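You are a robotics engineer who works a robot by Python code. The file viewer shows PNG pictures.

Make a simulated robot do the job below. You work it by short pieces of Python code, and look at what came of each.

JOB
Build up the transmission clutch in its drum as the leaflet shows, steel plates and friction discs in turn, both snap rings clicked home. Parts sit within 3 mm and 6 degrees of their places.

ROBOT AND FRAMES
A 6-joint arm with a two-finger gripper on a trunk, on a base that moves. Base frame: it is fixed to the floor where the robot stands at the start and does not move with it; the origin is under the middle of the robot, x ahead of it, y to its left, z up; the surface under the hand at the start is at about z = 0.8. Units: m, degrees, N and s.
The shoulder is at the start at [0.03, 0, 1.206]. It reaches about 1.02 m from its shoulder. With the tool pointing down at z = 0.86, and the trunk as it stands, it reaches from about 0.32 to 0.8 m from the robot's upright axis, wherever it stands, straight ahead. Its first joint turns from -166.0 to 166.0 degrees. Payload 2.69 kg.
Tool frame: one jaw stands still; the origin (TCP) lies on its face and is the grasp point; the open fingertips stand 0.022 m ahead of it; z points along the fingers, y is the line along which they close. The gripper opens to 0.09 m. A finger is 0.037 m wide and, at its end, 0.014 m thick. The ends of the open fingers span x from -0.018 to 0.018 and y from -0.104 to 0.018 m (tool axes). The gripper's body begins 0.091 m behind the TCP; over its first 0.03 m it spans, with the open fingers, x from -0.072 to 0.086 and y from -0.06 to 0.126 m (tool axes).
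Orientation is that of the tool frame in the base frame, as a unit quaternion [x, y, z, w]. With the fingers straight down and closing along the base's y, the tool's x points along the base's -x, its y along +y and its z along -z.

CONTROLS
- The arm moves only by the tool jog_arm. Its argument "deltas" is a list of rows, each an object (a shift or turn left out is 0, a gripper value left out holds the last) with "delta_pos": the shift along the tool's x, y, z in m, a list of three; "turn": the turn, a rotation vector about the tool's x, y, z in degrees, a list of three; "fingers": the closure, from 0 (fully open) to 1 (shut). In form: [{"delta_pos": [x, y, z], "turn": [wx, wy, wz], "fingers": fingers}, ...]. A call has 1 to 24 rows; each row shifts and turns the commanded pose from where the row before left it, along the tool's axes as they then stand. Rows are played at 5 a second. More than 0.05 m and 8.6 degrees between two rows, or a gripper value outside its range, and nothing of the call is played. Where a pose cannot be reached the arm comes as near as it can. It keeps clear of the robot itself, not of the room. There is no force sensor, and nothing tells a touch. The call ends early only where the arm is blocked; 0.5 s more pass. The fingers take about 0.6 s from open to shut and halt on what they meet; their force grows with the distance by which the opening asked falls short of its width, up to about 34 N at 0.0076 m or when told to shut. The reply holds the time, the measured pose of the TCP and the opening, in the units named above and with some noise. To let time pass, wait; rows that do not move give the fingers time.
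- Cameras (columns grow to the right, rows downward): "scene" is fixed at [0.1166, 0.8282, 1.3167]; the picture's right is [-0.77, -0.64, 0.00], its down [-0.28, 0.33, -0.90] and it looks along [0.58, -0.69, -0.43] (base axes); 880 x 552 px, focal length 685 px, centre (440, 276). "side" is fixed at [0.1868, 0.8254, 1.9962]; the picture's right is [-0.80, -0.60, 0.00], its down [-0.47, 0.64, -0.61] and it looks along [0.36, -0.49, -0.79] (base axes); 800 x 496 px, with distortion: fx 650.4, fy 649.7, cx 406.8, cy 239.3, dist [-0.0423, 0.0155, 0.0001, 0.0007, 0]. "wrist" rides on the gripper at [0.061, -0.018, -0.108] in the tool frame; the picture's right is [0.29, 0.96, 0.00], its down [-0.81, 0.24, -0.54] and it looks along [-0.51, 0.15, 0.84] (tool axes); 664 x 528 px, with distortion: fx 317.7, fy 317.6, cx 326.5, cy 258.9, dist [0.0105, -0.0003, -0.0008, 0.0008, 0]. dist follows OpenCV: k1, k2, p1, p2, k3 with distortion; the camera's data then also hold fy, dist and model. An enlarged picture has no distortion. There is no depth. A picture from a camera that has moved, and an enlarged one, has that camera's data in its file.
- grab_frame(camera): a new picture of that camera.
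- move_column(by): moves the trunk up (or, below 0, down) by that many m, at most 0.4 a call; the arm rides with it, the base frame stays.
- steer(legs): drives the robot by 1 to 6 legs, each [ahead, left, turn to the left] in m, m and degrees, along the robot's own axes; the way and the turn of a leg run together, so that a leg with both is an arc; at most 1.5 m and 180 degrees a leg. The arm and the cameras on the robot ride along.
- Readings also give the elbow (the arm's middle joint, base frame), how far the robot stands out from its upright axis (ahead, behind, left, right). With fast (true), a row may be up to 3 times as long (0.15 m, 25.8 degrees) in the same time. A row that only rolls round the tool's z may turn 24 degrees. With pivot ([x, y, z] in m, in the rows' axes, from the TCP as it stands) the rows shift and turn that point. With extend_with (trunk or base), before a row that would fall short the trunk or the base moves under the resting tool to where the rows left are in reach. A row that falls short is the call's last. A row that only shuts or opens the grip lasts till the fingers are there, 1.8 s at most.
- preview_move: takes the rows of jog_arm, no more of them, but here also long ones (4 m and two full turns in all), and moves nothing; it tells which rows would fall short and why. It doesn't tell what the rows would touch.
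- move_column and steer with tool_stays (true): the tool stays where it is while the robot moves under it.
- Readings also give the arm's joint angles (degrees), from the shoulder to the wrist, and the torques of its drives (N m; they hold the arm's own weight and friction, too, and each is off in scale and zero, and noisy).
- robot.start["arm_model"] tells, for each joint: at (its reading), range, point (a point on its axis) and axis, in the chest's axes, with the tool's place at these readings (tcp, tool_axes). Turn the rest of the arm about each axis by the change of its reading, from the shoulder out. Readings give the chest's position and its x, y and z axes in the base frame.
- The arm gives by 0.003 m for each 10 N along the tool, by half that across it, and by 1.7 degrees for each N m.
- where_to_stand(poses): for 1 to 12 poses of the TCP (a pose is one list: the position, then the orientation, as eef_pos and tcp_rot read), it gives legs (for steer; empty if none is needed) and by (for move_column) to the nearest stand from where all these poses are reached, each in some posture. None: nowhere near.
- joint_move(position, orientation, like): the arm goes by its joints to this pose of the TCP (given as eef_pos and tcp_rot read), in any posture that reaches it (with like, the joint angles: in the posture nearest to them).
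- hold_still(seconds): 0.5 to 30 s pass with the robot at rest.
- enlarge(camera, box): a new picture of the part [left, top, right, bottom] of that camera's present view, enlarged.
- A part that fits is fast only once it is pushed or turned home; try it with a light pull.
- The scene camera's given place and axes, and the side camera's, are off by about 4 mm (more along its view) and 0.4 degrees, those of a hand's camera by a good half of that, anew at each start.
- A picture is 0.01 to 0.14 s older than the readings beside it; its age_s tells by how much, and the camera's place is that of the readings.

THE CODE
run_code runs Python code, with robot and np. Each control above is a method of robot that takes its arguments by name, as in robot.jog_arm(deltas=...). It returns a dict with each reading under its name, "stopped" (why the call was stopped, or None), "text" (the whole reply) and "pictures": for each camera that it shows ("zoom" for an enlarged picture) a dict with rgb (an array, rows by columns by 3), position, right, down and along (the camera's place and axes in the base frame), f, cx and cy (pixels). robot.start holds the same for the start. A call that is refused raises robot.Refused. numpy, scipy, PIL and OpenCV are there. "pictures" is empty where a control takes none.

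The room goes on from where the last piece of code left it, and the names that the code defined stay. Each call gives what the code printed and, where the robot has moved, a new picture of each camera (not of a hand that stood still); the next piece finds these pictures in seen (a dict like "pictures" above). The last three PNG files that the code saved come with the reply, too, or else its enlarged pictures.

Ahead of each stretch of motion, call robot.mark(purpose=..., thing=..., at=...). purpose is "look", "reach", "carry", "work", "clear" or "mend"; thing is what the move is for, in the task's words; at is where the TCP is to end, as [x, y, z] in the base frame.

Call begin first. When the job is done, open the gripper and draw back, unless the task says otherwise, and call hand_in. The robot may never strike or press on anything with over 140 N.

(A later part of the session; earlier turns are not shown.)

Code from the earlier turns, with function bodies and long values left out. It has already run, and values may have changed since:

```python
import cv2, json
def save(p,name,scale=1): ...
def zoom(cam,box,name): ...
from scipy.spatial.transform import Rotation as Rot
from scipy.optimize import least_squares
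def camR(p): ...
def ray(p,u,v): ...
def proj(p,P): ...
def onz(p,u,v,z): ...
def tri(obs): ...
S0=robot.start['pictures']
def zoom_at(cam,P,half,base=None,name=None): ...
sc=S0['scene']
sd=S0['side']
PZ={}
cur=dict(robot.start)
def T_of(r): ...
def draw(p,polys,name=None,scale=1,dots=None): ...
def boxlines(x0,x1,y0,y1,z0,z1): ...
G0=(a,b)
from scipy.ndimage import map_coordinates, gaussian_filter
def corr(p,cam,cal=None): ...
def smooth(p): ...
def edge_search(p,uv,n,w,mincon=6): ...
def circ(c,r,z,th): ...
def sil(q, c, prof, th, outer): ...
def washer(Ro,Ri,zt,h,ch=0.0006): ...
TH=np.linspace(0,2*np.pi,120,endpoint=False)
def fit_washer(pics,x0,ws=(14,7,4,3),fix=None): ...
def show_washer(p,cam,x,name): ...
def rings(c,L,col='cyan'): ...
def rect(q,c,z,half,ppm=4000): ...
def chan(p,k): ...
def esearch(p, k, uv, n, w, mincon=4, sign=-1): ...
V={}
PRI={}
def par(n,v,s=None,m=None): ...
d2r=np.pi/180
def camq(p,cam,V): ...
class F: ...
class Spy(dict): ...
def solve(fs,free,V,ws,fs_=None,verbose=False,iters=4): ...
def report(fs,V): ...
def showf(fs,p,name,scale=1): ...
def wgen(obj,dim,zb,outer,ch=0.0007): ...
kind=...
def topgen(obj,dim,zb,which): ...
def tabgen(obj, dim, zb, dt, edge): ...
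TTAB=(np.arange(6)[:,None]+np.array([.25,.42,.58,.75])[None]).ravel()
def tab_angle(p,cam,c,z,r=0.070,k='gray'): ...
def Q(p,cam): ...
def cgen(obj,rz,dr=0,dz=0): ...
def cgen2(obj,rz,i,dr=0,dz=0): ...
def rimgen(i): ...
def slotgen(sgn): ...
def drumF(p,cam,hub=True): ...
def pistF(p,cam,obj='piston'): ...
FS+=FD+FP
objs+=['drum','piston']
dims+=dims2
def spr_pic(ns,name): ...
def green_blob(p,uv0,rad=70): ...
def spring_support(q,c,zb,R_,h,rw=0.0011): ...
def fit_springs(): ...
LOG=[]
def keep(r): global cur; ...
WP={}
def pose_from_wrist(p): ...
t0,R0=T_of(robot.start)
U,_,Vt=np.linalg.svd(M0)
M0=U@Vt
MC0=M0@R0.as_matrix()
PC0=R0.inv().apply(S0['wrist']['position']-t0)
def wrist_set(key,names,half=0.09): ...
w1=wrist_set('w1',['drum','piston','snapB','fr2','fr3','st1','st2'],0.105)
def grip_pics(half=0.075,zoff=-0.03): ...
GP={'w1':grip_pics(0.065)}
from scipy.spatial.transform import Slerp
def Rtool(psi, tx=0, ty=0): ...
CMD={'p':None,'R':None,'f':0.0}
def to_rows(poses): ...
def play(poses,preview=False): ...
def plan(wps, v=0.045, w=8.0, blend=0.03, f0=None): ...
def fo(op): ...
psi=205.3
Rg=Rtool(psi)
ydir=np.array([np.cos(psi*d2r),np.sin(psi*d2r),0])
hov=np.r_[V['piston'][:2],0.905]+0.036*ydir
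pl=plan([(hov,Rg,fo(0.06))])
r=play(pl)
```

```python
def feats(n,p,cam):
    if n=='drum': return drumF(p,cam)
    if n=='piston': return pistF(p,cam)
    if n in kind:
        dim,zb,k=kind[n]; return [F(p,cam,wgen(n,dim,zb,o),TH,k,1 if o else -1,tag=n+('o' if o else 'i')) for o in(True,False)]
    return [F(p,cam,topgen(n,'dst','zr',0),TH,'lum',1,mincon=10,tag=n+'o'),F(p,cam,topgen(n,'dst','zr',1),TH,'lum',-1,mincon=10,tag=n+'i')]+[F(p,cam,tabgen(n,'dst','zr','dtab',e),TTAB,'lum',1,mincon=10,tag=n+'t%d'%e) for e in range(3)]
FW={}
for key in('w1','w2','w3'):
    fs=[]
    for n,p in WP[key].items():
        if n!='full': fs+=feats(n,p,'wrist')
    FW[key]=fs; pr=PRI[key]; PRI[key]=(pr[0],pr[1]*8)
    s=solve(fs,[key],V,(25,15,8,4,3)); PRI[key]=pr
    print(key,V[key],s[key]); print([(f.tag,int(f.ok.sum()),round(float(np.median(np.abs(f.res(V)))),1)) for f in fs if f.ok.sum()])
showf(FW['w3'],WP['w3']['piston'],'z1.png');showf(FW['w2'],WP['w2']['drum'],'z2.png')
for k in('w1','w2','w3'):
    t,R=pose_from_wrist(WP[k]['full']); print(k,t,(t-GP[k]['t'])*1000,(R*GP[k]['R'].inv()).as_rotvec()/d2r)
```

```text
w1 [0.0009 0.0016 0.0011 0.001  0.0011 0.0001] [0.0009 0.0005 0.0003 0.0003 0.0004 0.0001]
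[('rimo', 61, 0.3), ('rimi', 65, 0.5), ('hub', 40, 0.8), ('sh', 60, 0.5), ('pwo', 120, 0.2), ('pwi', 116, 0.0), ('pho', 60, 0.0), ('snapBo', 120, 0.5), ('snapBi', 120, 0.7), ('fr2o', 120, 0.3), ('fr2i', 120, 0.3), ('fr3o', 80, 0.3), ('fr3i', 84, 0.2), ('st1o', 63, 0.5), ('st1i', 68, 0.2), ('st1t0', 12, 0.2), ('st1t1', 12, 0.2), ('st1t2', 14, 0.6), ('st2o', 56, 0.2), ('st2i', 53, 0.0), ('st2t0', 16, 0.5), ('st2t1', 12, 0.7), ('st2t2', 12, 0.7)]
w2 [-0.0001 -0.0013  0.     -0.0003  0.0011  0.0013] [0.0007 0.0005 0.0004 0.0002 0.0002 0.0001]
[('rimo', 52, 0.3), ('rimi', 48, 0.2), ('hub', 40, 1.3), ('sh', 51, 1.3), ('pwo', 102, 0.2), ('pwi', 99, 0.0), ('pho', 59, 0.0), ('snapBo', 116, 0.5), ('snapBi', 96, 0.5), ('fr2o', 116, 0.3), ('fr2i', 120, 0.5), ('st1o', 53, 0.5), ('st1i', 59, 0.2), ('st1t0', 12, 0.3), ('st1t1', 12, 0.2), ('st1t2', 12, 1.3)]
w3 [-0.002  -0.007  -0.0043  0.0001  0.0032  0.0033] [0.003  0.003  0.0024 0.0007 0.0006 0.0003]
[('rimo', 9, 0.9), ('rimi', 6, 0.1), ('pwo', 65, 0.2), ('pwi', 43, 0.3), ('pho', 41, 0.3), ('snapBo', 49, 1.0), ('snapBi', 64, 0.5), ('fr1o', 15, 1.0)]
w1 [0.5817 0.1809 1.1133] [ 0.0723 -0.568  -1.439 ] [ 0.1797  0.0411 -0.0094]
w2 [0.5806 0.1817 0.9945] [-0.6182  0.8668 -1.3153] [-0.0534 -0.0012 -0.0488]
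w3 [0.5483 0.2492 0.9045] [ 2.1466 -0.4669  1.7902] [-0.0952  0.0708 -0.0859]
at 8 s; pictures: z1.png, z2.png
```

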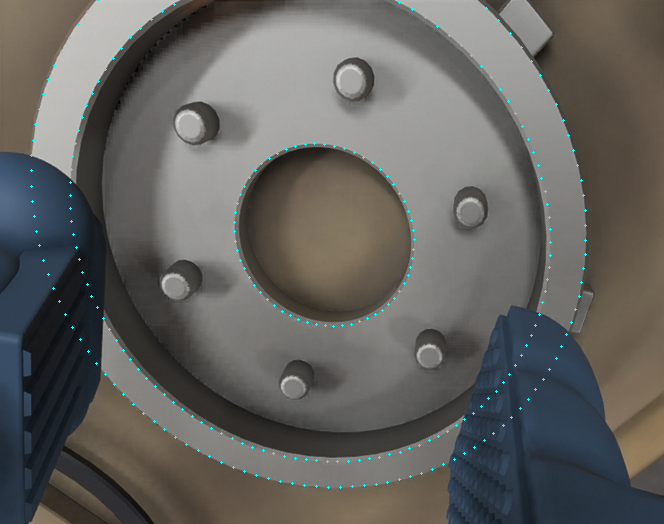

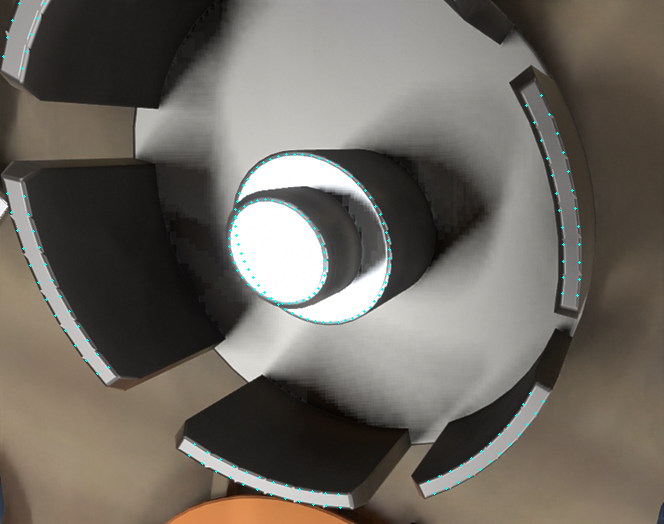

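```python
par('w0',np.zeros(6),[.1*d2r]*3+[.0004]*3)
for (n,cam),p in PZ.items():
    if cam=='wrist': p['pk']='w0'
for k in FW:
    FW[k]=[f for f in FW[k] if f.tag not in('hub',) and f.ok.sum()>8]
ALL=FS+FW['w1']+FW['w2']+FW['w3']
wk=['w0','w1','w2','w3']
import copy
for sp_,sr in((.001,.12),(.0001,.01)):
    for k in wk: PRI[k]=(np.zeros(6),np.array([sr*d2r]*3+[sp_]*3))
    Vt=copy.deepcopy(V)
    sg=solve(ALL,objs+dims+wk+['zr','z0','scene','side','wrist'],Vt,(4,3))
    rr=np.concatenate([f.res(Vt) for f in ALL]); print('prior',sp_,'cost',np.log1p((rr/.5)**2).sum(),len(rr))
    for n in ['scene','side','wrist','z0','zr','drum','piston','dfr']+wk: print(n,Vt[n]*1000,(sg.get(n)*1000).round(1))
    if sp_==.001: Va=Vt
    else: Vb=Vt
```

```text
prior 0.001 cost 5563.552735376752 9550
scene [-7.3673 -1.9227 -3.8681 -0.2873 -0.8395  3.613 ] [0.5 2.1 1.1 1.8 2.2 2.3]
side [-2.4304 -0.9679  5.8211  0.3312 -0.8744  1.4015] [0.9 1.5 2.  1.9 1.8 3.5]
wrist [-3.2546  0.1842 -0.0306  0.1895  2.407   3.336 ] [1.3 1.7 2.2 0.7 1.4 2. ]
z0 [813.4049] [2.6]
zr [823.6407] [2.6]
drum [570.8498  90.1822 441.5676] [ 0.8  0.8 10. ]
piston [580.3797 264.2504 441.5683] [ 0.8  0.7 10. ]
dfr [61.7042 45.5893  2.9043] [0.2 0.1 0.1]
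w0 [-0.4255  0.0461 -0.335  -0.0911 -0.1955 -0.3604] [1.3 1.2 1.1 0.7 0.7 0.7]
w1 [ 0.2983  1.287   0.597   0.5196  0.3893 -0.4767] [1.3 1.2 1.1 0.6 0.7 0.5]
w2 [-0.3199 -0.8816 -0.3024 -0.5055  0.3729  0.2617] [1.3 1.2 1.1 0.6 0.6 0.6]
w3 [-0.3665 -0.4056  0.0328  0.11   -0.1479  0.8464] [1.7 1.7 1.5 1.  0.9 0.7]
prior 0.0001 cost 5962.552810111891 9558
scene [-7.0131 -0.7873 -3.0524  0.7086 -1.6525  6.0755] [0.5 0.9 0.5 0.7 2.  1.1]
side [-1.9941 -0.3642  7.1777  1.0863 -1.2987  5.4404] [0.9 0.9 0.8 1.2 1.7 1.9]
wrist [-4.3194 -1.1786  0.8154  0.2403  3.2289  3.6409] [0.6 0.6 0.8 0.2 1.2 1.9]
z0 [814.6051] [2.3]
zr [824.8439] [2.3]
drum [570.8904  91.0383 441.5678] [ 0.2  0.2 10. ]
piston [580.1128 264.4236 441.5683] [ 0.1  0.1 10. ]
dfr [61.4444 45.3836  2.8911] [0.1 0.1 0.1]
w0 [-0.0251 -0.0096 -0.0414  0.0143 -0.0217  0.043 ] [0.2 0.2 0.2 0.1 0.1 0.1]
w1 [ 0.012   0.039   0.0486  0.0034  0.0331 -0.0635] [0.2 0.2 0.2 0.1 0.1 0.1]
w2 [ 0.0191 -0.021   0.0018 -0.0176  0.0138 -0.0162] [0.2 0.2 0.2 0.1 0.1 0.1]
w3 [-0.0135 -0.0104 -0.0076  0.0003 -0.0195  0.0396] [0.2 0.2 0.2 0.1 0.1 0.1]
at 8 s; pictures: none, as the robot has not moved
```

```python
for k in wk: PRI[k]=(np.zeros(6),np.array([.05*d2r]*3+[.0004]*3))
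sg=solve(ALL,objs+dims+wk+['zr','z0','scene','side','wrist'],V,(4,3))
for n in ['scene','side','wrist','z0','zr','drum','piston']+wk: print(n,V[n]*1000)
PC0=np.array([0.061,-0.018,-0.108])
def tool_pose(p):
    pk=p.get('pk'); q=corr(p,'wrist',V[pk]) if pk in V else p
    return pose_from_wrist(q)
S0['wrist']['pk']='w0'; WP['w0']={'full':S0['wrist']}; GP['w0']={'scene':G0[0],'side':G0[1],'open':.0903}
def rect_tool(q,t,R,plane,val,rngs,ppm=6000,grid=True):
    (a0,a1),(b0,b1)=rngs; A=np.arange(a0,a1,1/ppm)+.5/ppm; B=np.arange(b0,b1,1/ppm)+.5/ppm; AA,BB=np.meshgrid(A,B); C=np.full(AA.size,val)
    P={'x':np.c_[C,AA.ravel(),BB.ravel()],'y':np.c_[AA.ravel(),C,BB.ravel()],'z':np.c_[AA.ravel(),BB.ravel(),C]}[plane]
    uv=proj(q,t+R.apply(P)).astype(np.float32)-.5
    im=cv2.remap(q['rgb'],uv[:,0].reshape(AA.shape),uv[:,1].reshape(AA.shape),cv2.INTER_CUBIC)
    im=np.clip(255*(im/255.)**.7,0,255).astype(np.uint8)
    if grid:
        ov=im.copy()
        for a in np.arange(np.ceil(a0*100),a1*100)/100: u=int(round((a-a0)*ppm)); cv2.line(ov,(u,0),(u,im.shape[0]),(255,255,0) if abs(a)>1e-6 else (255,0,0),1); cv2.putText(ov,'%d'%round(a*1000),(u+2,12),0,.4,(255,255,255),1)
        for b in np.arange(np.ceil(b0*100),b1*100)/100: v=int(round((b-b0)*ppm)); cv2.line(ov,(0,v),(im.shape[1],v),(255,255,0) if abs(b)>1e-6 else (255,0,0),1); cv2.putText(ov,'%d'%round(b*1000),(2,v-2),0,.4,(255,255,255),1)
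        im=cv2.addWeighted(im,.45,ov,.55,0)
    return im
t,R=tool_pose(WP['w3']['full']); print(t,R.as_quat(), 'scene cam in tool',R.inv().apply(Q(sc,'scene')['position']-t),'side',R.inv().apply(Q(sd,'side')['position']-t))
save(rect_tool(Q(GP['w3']['scene'],'scene'),t,R,'x',-0.016,((-.1,.035),(-.095,.035)),8000),'z1.png')
save(rect_tool(Q(GP['w3']['side'],'side'),t,R,'x',-0.016,((-.1,.035),(-.06,.035)),8000),'z2.png')
save(rect_tool(Q(WP['w3']['full'],'wrist'),t,R,'x',0.016,((-.1,.035),(-.095,.035)),8000),'z3.png')
```

```text
scene [-7.2297 -1.5258 -3.6147  0.1442 -1.5375  5.658 ]
side [-2.1993 -0.7213  6.2321  0.7499 -1.2773  4.5445]
wrist [-3.5683 -0.2005  0.2319  0.3111  2.8906  3.4497]
z0 [814.5013]
zr [824.7308]
drum [570.8373  90.7079 441.5668]
piston [580.2546 264.235  441.5683]
w0 [-0.1744 -0.0561 -0.2484  0.0515 -0.0907  0.0326]
w1 [ 0.0633  0.5526  0.3151  0.1995  0.1678 -0.3055]
w2 [ 0.097  -0.3477 -0.0551 -0.2526  0.1232  0.0037]
w3 [-0.1408 -0.1574 -0.0014  0.0103 -0.1199  0.314 ]
[0.5473 0.2509 0.9045] [ 0.843  -0.5379  0.002   0.0031] scene cam in tool [-0.6967  0.1473 -0.4153] side [-0.6618  0.0882 -1.093 ]
at 8 s; pictures: z1.png, z2.png, z3.png
```

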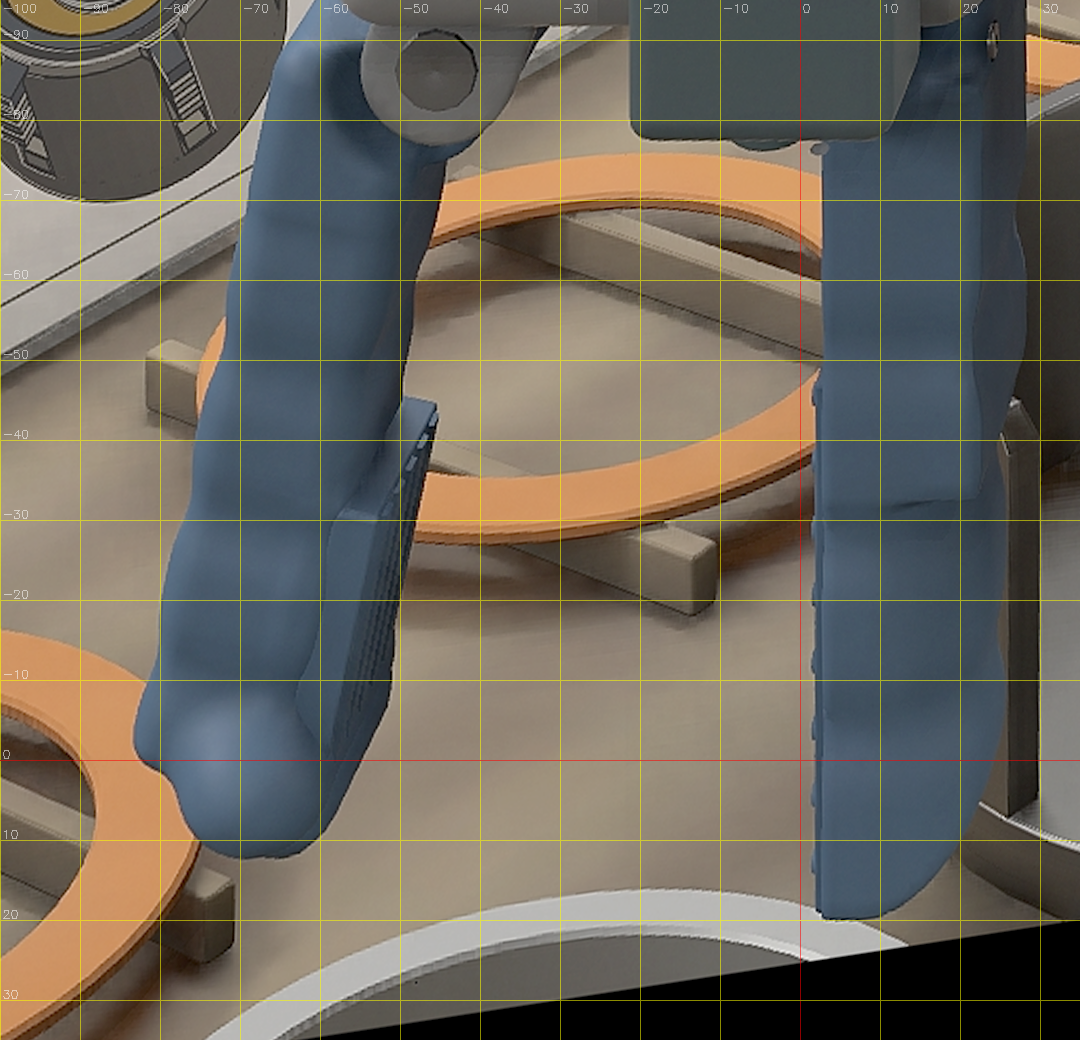

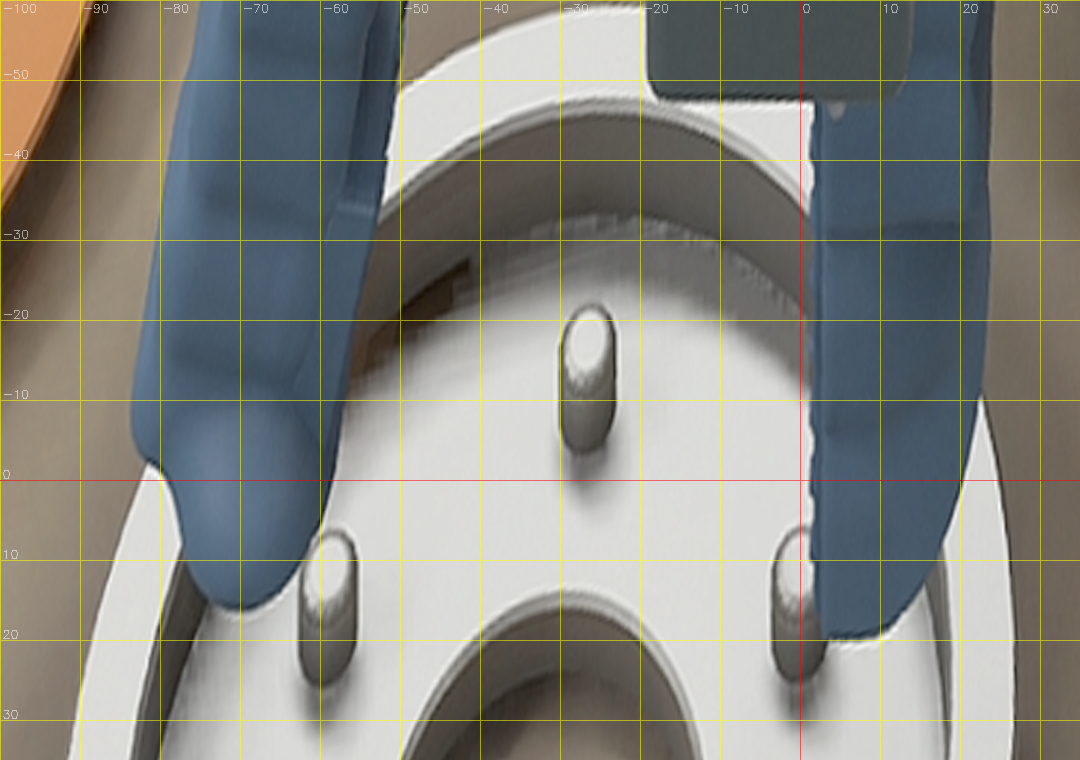

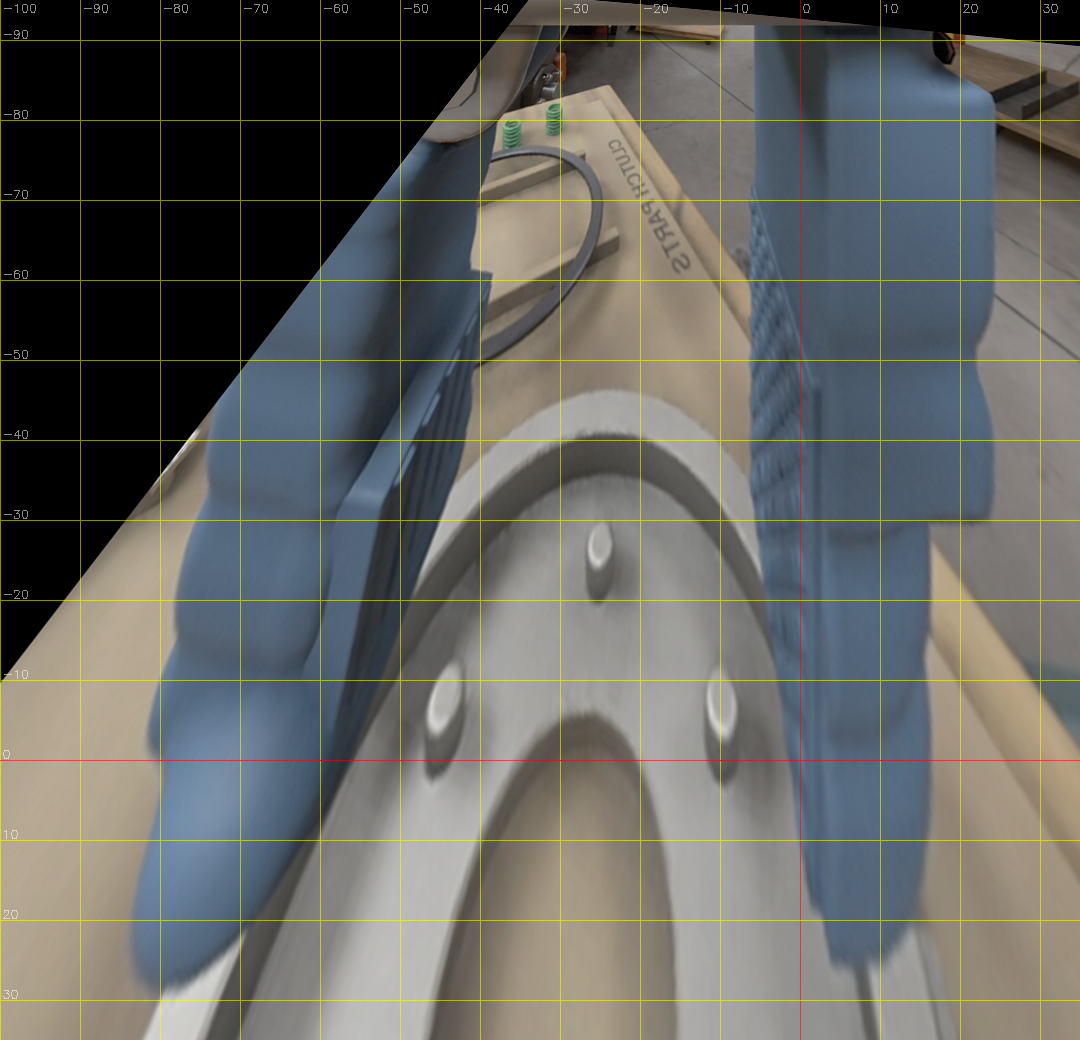

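```python
def bright(im,g=.6): return np.clip(255*(im/255.)**g,0,255).astype(np.uint8)
t,R=tool_pose(WP['w3']['full'])
a=zoom_at('scene',t+R.apply([0,-.03,0]),0.06); b=zoom_at('side',t+R.apply([0,-.03,0]),0.06)
c=robot.enlarge(camera='wrist',box=[20,100,240,300])['pictures']['zoom']; c['pk']='w3'
d=robot.enlarge(camera='wrist',box=[280,170,460,340])['pictures']['zoom']; d['pk']='w3'
GP['w3'].update(scene2=a,side2=b,wthumb=c,wfix=d)
save(np.hstack([bright(c['rgb']),bright(d['rgb'])]),'z1.png')
save(bright(a['rgb']),'z2.png',1.4)
im=np.hstack([bright(GP['w1']['scene']['rgb'])[180:420,450:720],bright(GP['w2']['scene']['rgb'])[180:420,450:720]]); save(im,'z3.png',2.5)
```

```text
at 8 s; pictures: z1.png, z2.png, z3.png
```

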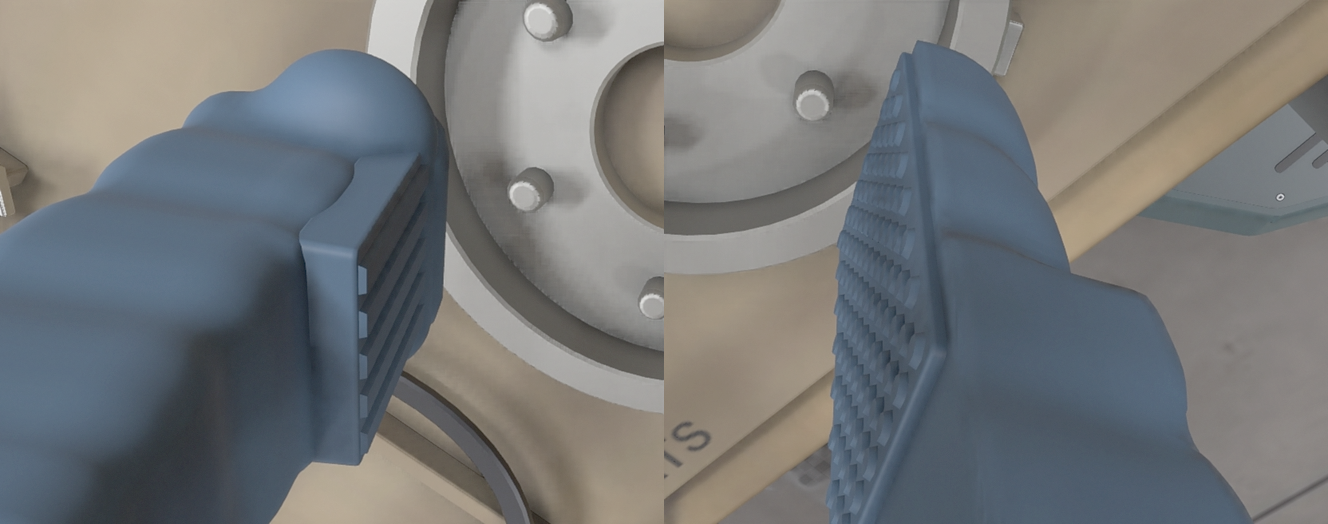

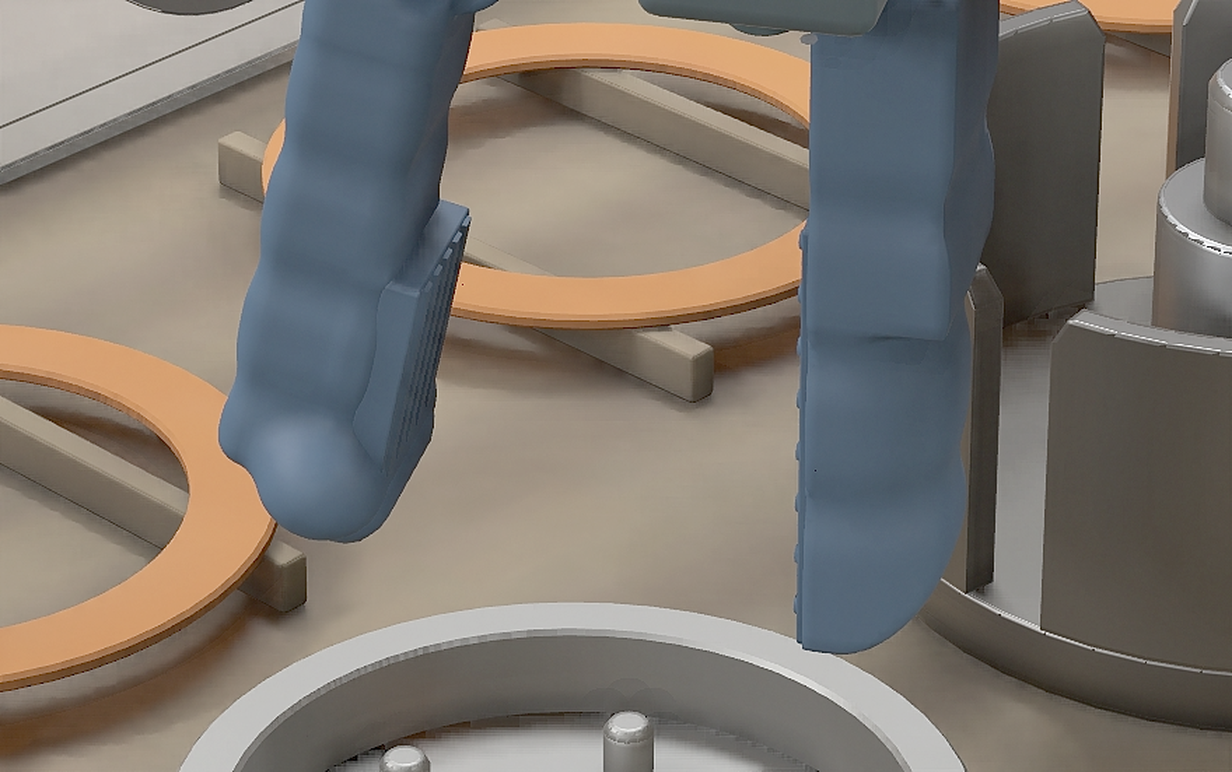

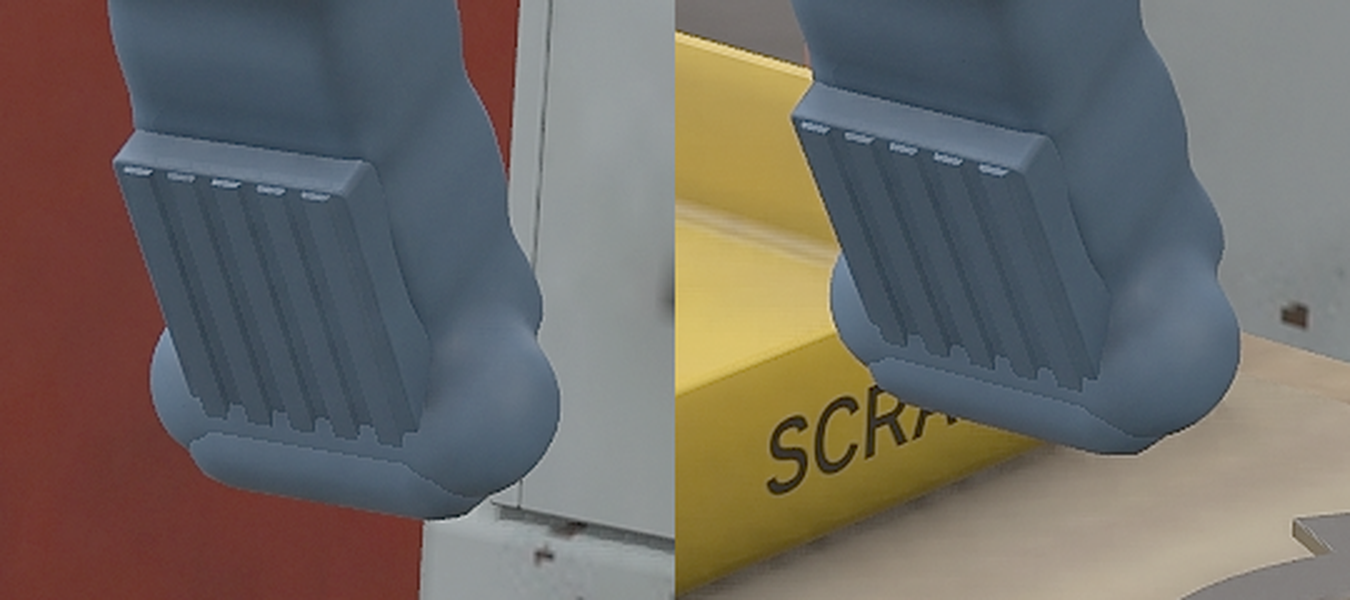

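```python
def bluemask(p):
    a=gaussian_filter(p['rgb'].astype(np.float32),(.6,.6,0)); s=a.sum(-1)+15
    return ((a[...,2]-a[...,0])/s>0.10)&((a[...,2]-a[...,1])/s>0.045)
views=[]
for k in('w0','w1','w2','w3'):
    t,R=tool_pose(WP[k]['full'])
    for cam in('scene','side'):
        p=GP[k].get(cam+'2',GP[k][cam]); views.append((k,cam,p,t,R))
ims=[]
for k,cam,p,t,R in views:
    m=bluemask(p); im=bright(p['rgb']).copy(); cs,_=cv2.findContours(m.astype(np.uint8),cv2.RETR_LIST,cv2.CHAIN_APPROX_NONE); cv2.drawContours(im,cs,-1,(255,255,0),1); ims.append(cv2.resize(im,(660,414),interpolation=cv2.INTER_AREA))
save(np.vstack([np.hstack(ims[0:2]),np.hstack(ims[2:4])]),'z1.png');save(np.vstack([np.hstack(ims[4:6]),np.hstack(ims[6:8])]),'z2.png')
```

```text
at 8 s; pictures: z1.png, z2.png
```

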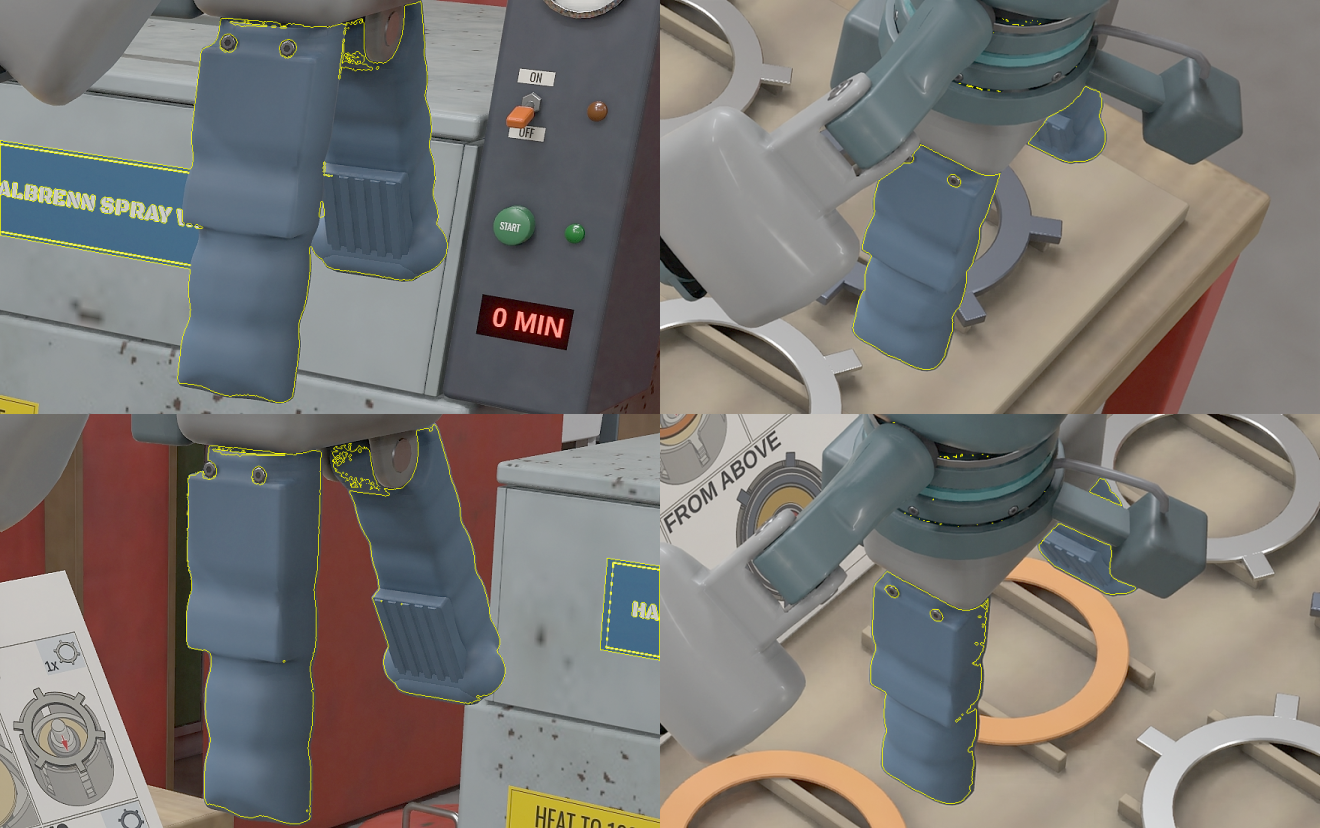

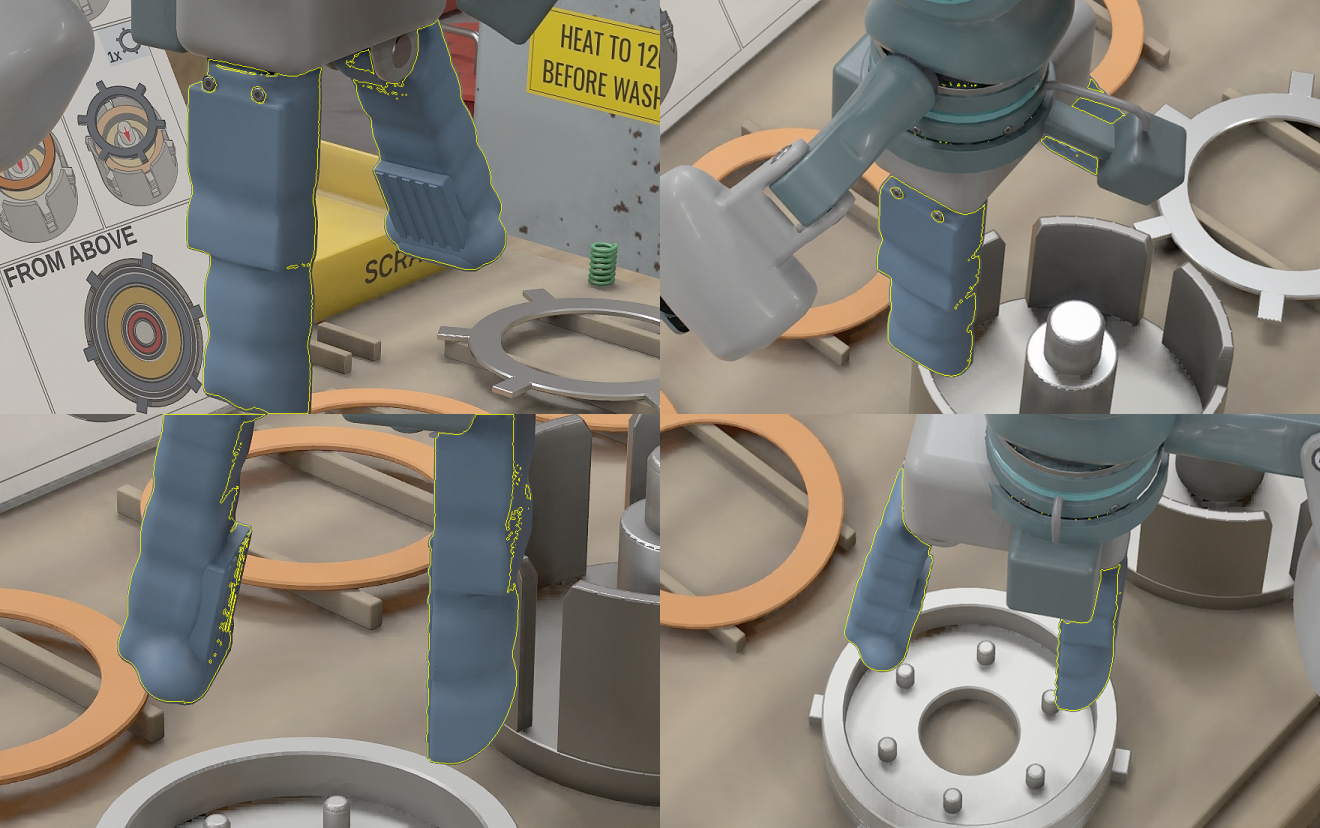

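```python
TP={k:tool_pose(WP[k]['full']) for k in('w0','w1','w2','w3')}
def tray(k,cam,p,u,v):
    t,R=TP[k]; o,d=ray(Q(p,cam),u,v); return R.inv().apply(o-t),R.inv().apply(d)
def contour_pts(p,box):
    cs,_=cv2.findContours(cv2.resize(bluemask(p).astype(np.uint8)*255,None,fx=2,fy=2,interpolation=cv2.INTER_LINEAR).__gt__(127).astype(np.uint8),cv2.RETR_EXTERNAL,cv2.CHAIN_APPROX_NONE)
    P=(np.vstack([c[:,0] for c in cs if len(c)>300])+.5)/2; m=(P[:,0]>box[0])&(P[:,0]<box[2])&(P[:,1]>box[1])&(P[:,1]<box[3]); P=P[m]; return P[::max(1,len(P)//20)]
cb=lambda b,ox=0:[(b[0]-ox)/2.5+450,b[1]/2.5+180,(b[2]-ox)/2.5+450,b[3]/2.5+180]
k6=800/660
sil_obs=[('w1','scene',GP['w1']['scene'],cb([140,335,185,435])),('w1','scene',GP['w1']['scene'],cb([505,350,570,485])),('w2','scene',GP['w2']['scene'],cb([820,265,868,360],675)),('w2','scene',GP['w2']['scene'],cb([1190,290,1250,420],675)),
 ('w3','scene',GP['w3']['scene2'],np.array([250,485,320,550])/1.4),('w3','wrist',GP['w3']['wthumb'],[285,40,420,95]),('w3','side',GP['w3']['side2'],(np.array([858,652,890,680])-[660,414,660,414])*k6),('w0','side',GP['w0']['side'],(np.array([1090,132,1112,160])-[660,0,660,0])*k6),('w0','scene',GP['w0']['scene'],[575,310,610,355])]
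SR=[(k,[tray(k,cam,p,*uv) for uv in contour_pts(p,b)]) for k,cam,p,b in sil_obs]; print([len(s[1]) for s in SR])
pt_obs=[('w1','scene',GP['w1']['scene'],495.6,244.8,'pad',-1),('w1','scene',GP['w1']['scene'],589.2,258.8,'pad',1),('w2','scene',GP['w2']['scene'],496.8,226.4,'pad',-1),('w2','scene',GP['w2']['scene'],590.4,250.8,'pad',1),
 ('w3','scene',GP['w3']['scene2'],298.6,208.6,'pad',-1),('w3','scene',GP['w3']['scene2'],335,150,'pad',1),('w3','wrist',GP['w3']['wthumb'],357,250,'pad',1),('w3','wrist',GP['w3']['wthumb'],361,463,'pad',-1),
 ('w1','scene',GP['w1']['scene'],536,55,'piv',1),('w0','scene',GP['w0']['scene'],523,37,'piv',1),('w3','scene',GP['w3']['scene'],323,102,'piv',-1)]
PR=[(k,tray(k,cam,p,u,v),w,s) for k,cam,p,u,v,w,s in pt_obs]
def thumb_pt(x,a,n,d,xx): return np.array([x[2]+xx,x[0]+n*np.cos(a)-d*np.sin(a),x[1]+n*np.sin(a)+d*np.cos(a)])
def thres(x):
    py,pz,x0,a0,nc,dc,r,hl,np_,dp_,hw,pw=x; a3=13*d2r; out=[]
    for k,rays in SR:
        a=a3 if k=='w3' else a0; A=thumb_pt(x,a,nc,dc,0)
        for o,d in rays:
            S=A[None]+np.linspace(-hl,hl,41)[:,None]*np.array([1,0,0]); e=S-o; out.append((np.linalg.norm(e-np.outer(e@d,d),axis=1).min()-r)*.5)
    for k,(o,d),w,s in PR:
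        a=a3 if k=='w3' else a0; P=thumb_pt(x,a,np_,dp_,s*hw) if w=='pad' else thumb_pt(x,a,0,0,s*pw); e=P-o; out+=list(e-(e@d)*d)
    return np.array(out)*1000
s=least_squares(thres,[-.0455,-.086,0,33*d2r,-.005,.088,.009,.013,.006,.056,.014,.018],x_scale=1e-3,loss='soft_l1',f_scale=.3)
TM=s.x; print(dict(zip('py pz x0 a0 nc dc r hl np dp hw pw'.split(),(s.x*1000).round(1))),s.x[3]/d2r,np.abs(s.fun).mean()); print(s.fun[-33:].round(1))
def thumb_local(k,cam,p,u,v,xx,a):
    o,d=tray(k,cam,p,u,v); P=o+d*(TM[2]+xx-o[0])/d[0]; y,z=P[1]-TM[0],P[2]-TM[1]; return round((y*np.cos(a)+z*np.sin(a))*1000,1),round((-y*np.sin(a)+z*np.cos(a))*1000,1)
for u,v in[(418,292),(402,380),(386,468),(385,505),(378,528),(362,540),(345,543)]: print((u,v),thumb_local('w3','scene',GP['w3']['scene2'],u/1.4,v/1.4,-TM[10],13*d2r))
```

```text
[24, 21, 24, 22, 23, 22, 21, 22, 22]
{'py': np.float64(-46.2), 'pz': np.float64(-85.1), 'x0': np.float64(0.6), 'a0': np.float64(574.9), 'nc': np.float64(-2.4), 'dc': np.float64(91.4), 'r': np.float64(8.9), 'hl': np.float64(13.6), 'np': np.float64(5.2), 'dp': np.float64(57.1), 'hw': np.float64(13.6), 'pw': np.float64(13.4)} 32.939902284872126 0.07858555256119056
[ 0.   0.   0.2 -0.1  0.1  0.1  0.   0.1  0.3 -0.2  0.1 -0.1 -0.2 -0.   0.3  0.1 -0.1 -0.3 -0.  -0.1 -0.1 -0.1 -0.2 -0.2  0.1 -0.1 -0.   0.   0.   0.1  0.1
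  0.2 -0.1]
(418, 292) (np.float64(5.2), np.float64(56.7))
(402, 380) (np.float64(5.9), np.float64(71.5))
(386, 468) (np.float64(6.6), np.float64(86.5))
(385, 505) (np.float64(7.8), np.float64(92.6))
(378, 528) (np.float64(7.6), np.float64(96.8))
(362, 540) (np.float64(5.7), np.float64(99.6))
(345, 543) (np.float64(3.4), np.float64(101.1))
at 8 s; pictures: none, as the robot has not moved
```

```python
from scipy.ndimage import binary_fill_holes, binary_closing, distance_transform_edt
def mask2(p):
    a=gaussian_filter(p['rgb'].astype(np.float32),(.7,.7,0)); s=a.sum(-1)+15
    m=((a[...,2]-a[...,0])/s>0.055)&((a[...,2]-a[...,1])/s>0.018)
    return binary_fill_holes(np.pad(binary_closing(m,iterations=2),1,constant_values=0))[1:-1,1:-1]|m
gx=np.arange(-.024,.0241,.0004);gy=np.arange(-.004,.026,.0004);gz=np.arange(-.028,.026,.0004)
GX,GY,GZ=np.meshgrid(gx,gy,gz,indexing='ij'); Pg=np.c_[GX.ravel(),GY.ravel(),GZ.ravel()]
occ=np.ones(len(Pg),bool)
for k,cam,p,t,R in views+[('w3','wrist',GP['w3']['wfix'],*TP['w3'])]:
    m=mask2(p); q=Q(p,cam)
    for sx in(1,-1):
        P=Pg*[sx,1,1]+[TM[2],0,0]; uv=proj(q,t+R.apply(P)); H,W=m.shape
        ins=(uv[:,0]>3)&(uv[:,0]<W-3)&(uv[:,1]>3)&(uv[:,1]<H-3); u=np.clip(uv[:,0].astype(int),0,W-1); v=np.clip(uv[:,1].astype(int),0,H-1)
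        occ&=m[v,u]|~ins
occ=occ.reshape(GX.shape); FIXOCC=occ
ims=[]
for z in(-.02,-.01,0,.006,.01,.012,.014,.016,.018,.0195):
    k=np.argmin(abs(gz-z)); sl=occ[:,:,k]; 
    if sl.any():
        print('z',z,'x',gx[sl.any(1)][[0,-1]]*1000,'y',gy[sl.any(0)][[0,-1]]*1000,'back at x=10,14,16,17:',[round(gy[sl[np.argmin(abs(gx-x))]].max()*1000,1) if sl[np.argmin(abs(gx-x))].any() else None for x in(.01,.014,.016,.017)])
    ims.append(cv2.resize(sl.T.astype(np.uint8)*200+30,None,fx=2,fy=2,interpolation=0))
print('tip z',gz[occ.any((0,1))].max())
save(np.vstack([np.hstack(ims[:5]),np.hstack(ims[5:])]),'z1.png')
save(np.hstack([cv2.resize(occ.any(0).T.astype(np.uint8)*200+30,None,fx=4,fy=4,interpolation=0),cv2.resize(occ.any(1).T.astype(np.uint8)*200+30,None,fx=4,fy=4,interpolation=0)]),'z2.png')
```

```text
z -0.02 x [-16.4  16.4] y [-0.4 21.6] back at x=10,14,16,17: [np.float64(20.4), np.float64(16.4), np.float64(12.8), None]
z -0.01 x [-16.8  16.8] y [-0.8 21.2] back at x=10,14,16,17: [np.float64(20.0), np.float64(15.6), np.float64(12.8), np.float64(10.8)]
z 0 x [-16.4  16.4] y [-0.8 22. ] back at x=10,14,16,17: [np.float64(19.6), np.float64(15.2), np.float64(11.6), None]
z 0.006 x [-17.6  17.6] y [-0.4 21.6] back at x=10,14,16,17: [np.float64(20.4), np.float64(16.4), np.float64(14.0), np.float64(12.0)]
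z 0.01 x [-18.4  18.4] y [ 0.  20.4] back at x=10,14,16,17: [np.float64(19.6), np.float64(16.4), np.float64(13.6), np.float64(11.6)]
z 0.012 x [-18.4  18.4] y [ 0.4 19.6] back at x=10,14,16,17: [np.float64(18.8), np.float64(16.8), np.float64(13.6), np.float64(11.2)]
z 0.014 x [-18.4  18.4] y [ 0.8 18. ] back at x=10,14,16,17: [np.float64(17.6), np.float64(16.4), np.float64(13.6), np.float64(11.2)]
z 0.016 x [-17.6  17.6] y [ 0.8 16.8] back at x=10,14,16,17: [np.float64(15.6), np.float64(14.8), np.float64(13.2), np.float64(11.2)]
z 0.018 x [-17.2  17.2] y [ 1.2 14.4] back at x=10,14,16,17: [np.float64(11.6), np.float64(12.0), np.float64(11.2), np.float64(10.0)]
z 0.0195 x [-15.6  15.6] y [ 1.2 10.4] back at x=10,14,16,17: [np.float64(7.6), np.float64(7.2), None, None]
tip z 0.02560000000000014
at 8 s; pictures: z1.png, z2.png
```

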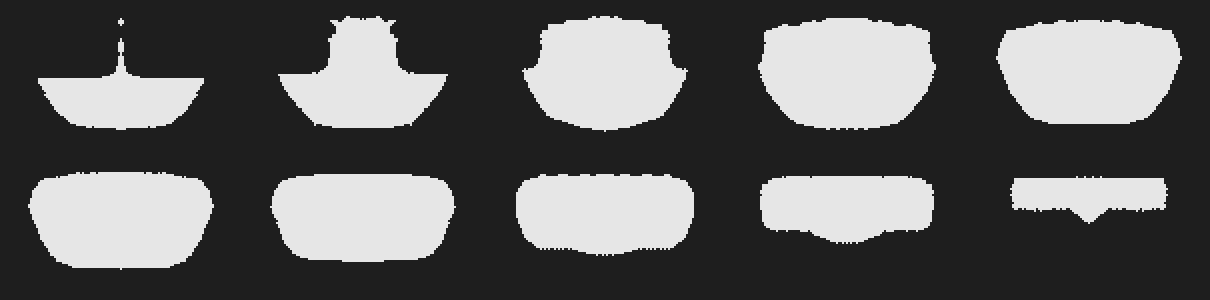

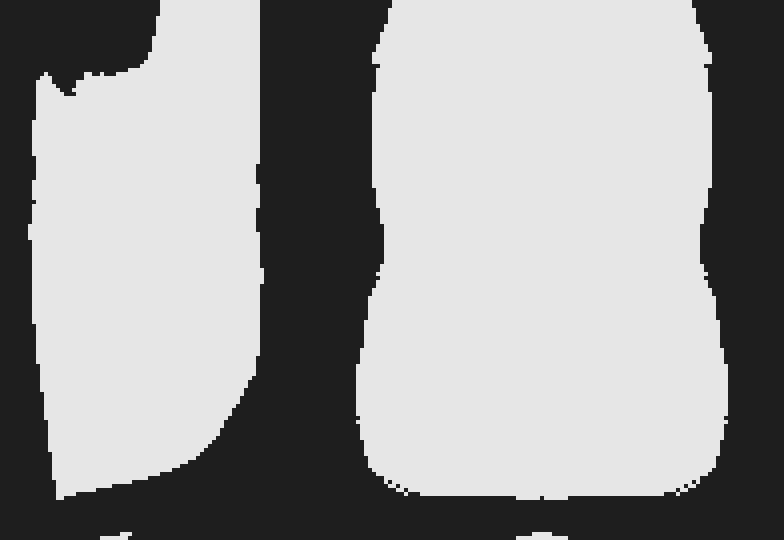

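```python
X0=TM[2]
FCAP=np.array([X0,.0104,.0114]); RC=.0089
def tpt(a,n,d,xx=0): return thumb_pt(TM,a*d2r,n,d,xx)
def tcap(a): return tpt(a,TM[4],TM[5])
def a_of(op): return 13+(op-.0598)/.00153
def op_of(a): return .0598+(a-13)*.00153
def boxpts(r0,r1,r2,st=.001):
    g=[np.linspace(a,b,max(2,int((b-a)/st)+1)) for a,b in(r0,r1,r2)]; G=np.stack(np.meshgrid(*g,indexing='ij'),-1); m=np.zeros(G.shape[:3],bool)
    m[[0,-1]]=1;m[:,[0,-1]]=1;m[:,:,[0,-1]]=1; return G[m]
def finger_geoms(a):
    g={}
    g['fpad']=(boxpts((-.016,.016),(.0014,.008),(-.046,.0203))+[X0,0,0],0)
    g['fbody']=(boxpts((-.015,.015),(.003,.0165),(-.03,.012),.002)+[X0,0,0],0)
    g['fup']=(boxpts((-.017,.017),(.003,.024),(-.09,-.03),.002)+[X0,0,0],0)
    g['fcap']=(FCAP+np.linspace(-.0095,.0095,9)[:,None]*[1,0,0],RC)
    def tl(B): c,s=np.cos(a*d2r),np.sin(a*d2r); return np.c_[X0+B[:,0],TM[0]+B[:,1]*c-B[:,2]*s,TM[1]+B[:,1]*s+B[:,2]*c]
    B=boxpts((-.0136,.0136),(-.002,.0062),(.057,.1003)); B[:,1]+=(B[:,2]-.057)*.03; g['tpad']=(tl(B),0)
    g['tbody']=(tl(boxpts((-.014,.014),(-.0145,.001),(0.0,.088),.002)),0)
    g['tcap']=(tcap(a)+np.linspace(-.0136,.0136,11)[:,None]*[1,0,0],RC)
    return g
def sd_ring(P,c,r0,r1,z0_,z1_,rr=0):
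    r=np.hypot(P[:,0]-c[0],P[:,1]-c[1]); dr=(np.maximum(r0-r,r-r1) if r0>0 else r-r1)+rr; dz=np.maximum(z0_-P[:,2],P[:,2]-z1_)+rr
    return np.hypot(np.maximum(dr,0),np.maximum(dz,0))+np.minimum(np.maximum(dr,dz),0)-rr
def piston_obs(c,zb):
    return {'pwall':lambda P:sd_ring(P,c,.0525,.0615,zb,zb+.025,.0005),'pfloor':lambda P:sd_ring(P,c,.0207,.0615,zb,zb+.01),
      'pins':lambda P:np.min([sd_ring(P,c[:2]+.036*np.array([np.cos(a),np.sin(a)]),0,.004,zb,zb+.019,.002) for a in c[2]+np.pi/6+np.arange(6)*np.pi/3],0)}
def clearance(t,R,a,obs,thr=.003):
    out={}
    for gn,(P,r) in finger_geoms(a).items():
        W=t+R.apply(P)
        for on,fn in obs.items():
            d=fn(W).min()-r
            if d<thr: out[gn+'-'+on]=round(float(d)*1000,1)
    return out
def inner_geo(Ri,dz=0):
    # returns thumb angle at contact, lean (deg) and the ring's centre in the tool frame (at the thumb capsule's level); dz: fixed capsule higher by dz
    yf=np.sqrt((Ri-RC)**2-.0095**2); yt=np.sqrt((Ri-RC)**2-.0136**2)
    A=np.linspace(-20,33,2000); D=np.array([np.linalg.norm(tcap(a)-FCAP) for a in A]); a=float(np.interp(np.hypot(yf+yt,dz),D,A))
    v=FCAP-tcap(a); lean=np.degrees(np.arctan2(v[2],v[1])+np.arctan2(dz,yf+yt))
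    u=np.array([0,np.cos(lean*d2r),np.sin(lean*d2r)]); return a,lean,tcap(a)+yt*u
def pose_for(Pw,R,pt): return np.array(Pw)-R.apply(pt)
z0=V['z0'][0]
for dz in(0,.001,.002):
    a,lean,ct=inner_geo(.0525,dz); Rg=Rtool(205.3,-lean); print(dz,a,op_of(a),lean,ct)
    for zt in(.027,.026,.025,.024):
        tt=pose_for([*V['piston'][:2],z0+zt],Rg,ct); print('  ',zt,clearance(tt,Rg,a-.3,piston_obs(V['piston'],z0)))
```

```text
0 15.606482798356414 0.06378791868148531 6.242072479588677 [ 0.0006 -0.0319  0.0068]
   0.027 {'fpad-pins': -0.1, 'fbody-pwall': 2.8, 'fcap-pwall': 0.3, 'tpad-pins': 0.6, 'tcap-pwall': 0.7, 'tcap-pins': 2.3}
   0.026 {'fpad-pins': -0.1, 'fbody-pwall': 2.1, 'fcap-pwall': 0.1, 'tpad-pins': 0.6, 'tcap-pwall': 0.5, 'tcap-pins': 1.6}
   0.025 {'fpad-pins': -0.2, 'fbody-pwall': 1.6, 'fcap-pwall': 0.0, 'tpad-pins': 0.6, 'tcap-pwall': 0.5, 'tcap-pins': 0.9}
   0.024 {'fpad-pins': -0.3, 'fbody-pwall': 1.6, 'fcap-pwall': -0.0, 'tpad-pins': 0.5, 'tcap-pwall': 0.4, 'tcap-pins': 0.2}
0.001 15.610282174401544 0.06379373172683436 6.925096967910176 [ 0.0006 -0.032   0.0073]
   0.027 {'fpad-pins': 0.3, 'fcap-pwall': 0.6, 'tpad-pins': 0.6, 'tcap-pwall': 0.7, 'tcap-pins': 2.3}
   0.026 {'fpad-pins': 0.0, 'fbody-pwall': 2.8, 'fcap-pwall': 0.3, 'tpad-pins': 0.6, 'tcap-pwall': 0.5, 'tcap-pins': 1.6}
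   0.025 {'fpad-pins': -0.1, 'fbody-pwall': 2.1, 'fcap-pwall': 0.1, 'tpad-pins': 0.5, 'tcap-pwall': 0.5, 'tcap-pins': 0.9}
   0.024 {'fpad-pins': -0.2, 'fbody-pwall': 1.7, 'fcap-pwall': 0.0, 'tpad-pins': 0.5, 'tcap-pwall': 0.4, 'tcap-pins': 0.2}
0.002 15.621678860297385 0.063811168656255 7.6094844303011575 [ 0.0006 -0.032   0.0077]
   0.027 {'fpad-pins': 0.9, 'fcap-pwall': 1.0, 'tpad-pins': 0.6, 'tcap-pwall': 0.7, 'tcap-pins': 2.3}
   0.026 {'fpad-pins': 0.4, 'fcap-pwall': 0.6, 'tpad-pins': 0.5, 'tcap-pwall': 0.6, 'tcap-pins': 1.6}
   0.025 {'fpad-pins': 0.1, 'fbody-pwall': 2.9, 'fcap-pwall': 0.3, 'tpad-pins': 0.5, 'tcap-pwall': 0.5, 'tcap-pins': 0.9}
   0.024 {'fpad-pins': 0.0, 'fbody-pwall': 2.2, 'fcap-pwall': 0.1, 'tpad-pins': 0.5, 'tcap-pwall': 0.4, 'tcap-pins': 0.2}
at 8 s; pictures: none, as the robot has not moved
```

```python
NK=[3]
def localize(names,half=0.075,ws=(16,9,5,3),pri=(.08,.0006),extra=(),show=None):
    NK[0]+=1; key='w%d'%NK[0]; W=wrist_set(key,names,half); PRI[key]=(np.zeros(6),np.array([pri[0]*d2r]*3+[pri[1]]*3)); fs=[]
    for n in names: fs+=[f for f in feats(n,W[n],'wrist') if f.tag!='hub']
    if fs:
        solve(fs,[key]+list(extra),V,ws); FW[key]=fs
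        print(key,'corr',(V[key][:3]/d2r).round(2),(V[key][3:]*1000).round(2),[(f.tag,int(f.ok.sum()),round(float(np.median(np.abs(f.res(V)))),1)) for f in fs if f.ok.sum()])
    t,R=tool_pose(W['full']); TP[key]=(t,R); ERR['p']=t-CMD['p']; ERR['R']=R*CMD['R'].inv()
    print('   tool',t,'minus cmd mm',(ERR['p']*1000).round(1),'deg',(ERR['R'].as_rotvec()/d2r).round(2),' reading minus tool',((np.array(cur['eef_pos'])-t)*1000).round(1))
    if show: showf(fs,W[names[0]],show)
    return key,t,R
ERR={'p':TP['w3'][0]-CMD['p'],'R':TP['w3'][1]*CMD['R'].inv()}; print(ERR['p'],ERR['R'].as_rotvec()/d2r)
def cm(t,R): return np.array(t)-ERR['p'],ERR['R'].inv()*R
def tips_zoom(half=0.06,names=('z1.png','z2.png'),off=(0,-.03,.01),g=.75):
    t,R=T_of(cur); P=t+R.apply(off); a=zoom_at('scene',P,half); b=zoom_at('side',P,half)
    if names: save(bright(a['rgb'],g),names[0]); save(bright(b['rgb'],g),names[1])
    return a,b
a,lean,ct=inner_geo(.0525,.0007); Rg=Rtool(205.3,-lean); print(lean)
tg=pose_for([*V['piston'][:2],z0+.025],Rg,ct)
p1,R1=cm(tg+[0,0,.016],Rg)
r=play(plan([(p1,R1,fo(.063),.03)]))
key,t,R=localize(['piston'],0.07,show='z3.png')
print('want',tg+[0,0,.016],'off mm',((t-tg-[0,0,.016])*1000).round(1),(R*Rg.inv()).as_rotvec()/d2r)
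A_,B_=tips_zoom()
```

```text
[ 0.001   0.0021 -0.0005] [-0.423   0.0002 -0.376 ]
6.720037762414045
t=9.3 stop None [0.5487, 0.2491, 0.8664] [0.845, -0.531, -0.033, 0.049] open 0.0629 base [0.1506, 0.1243, -0.0] chest [0.1543, 0.122, 1.0855]
   err mm [-2.3 -0.4 -0.4] deg [-0.25  0.14  0.02] q [-19.5, 27.3, 0.0, 127.9, -1.1, 31.3, -95.1] tau [2.36, -19.25, -0.04, -4.78, -0.06, 0.11, -0.11]
w4 corr [-0.01  0.02  0.  ] [-0.3  -0.11 -0.34] [('pwo', 50, 0.2), ('pwi', 37, 0.2), ('pho', 20, 0.3)]
   tool [0.5501 0.2511 0.8671] minus cmd mm [-0.9  1.6  0.3] deg [-0.29  0.1  -0.01]  reading minus tool [-1.4 -2.  -0.7]
want [0.5521 0.2516 0.8663] off mm [-1.9 -0.5  0.8] [0.1344 0.0997 0.3654]
at 9 s; pictures: scene, wrist, side, z3.png, z1.png, z2.png
```

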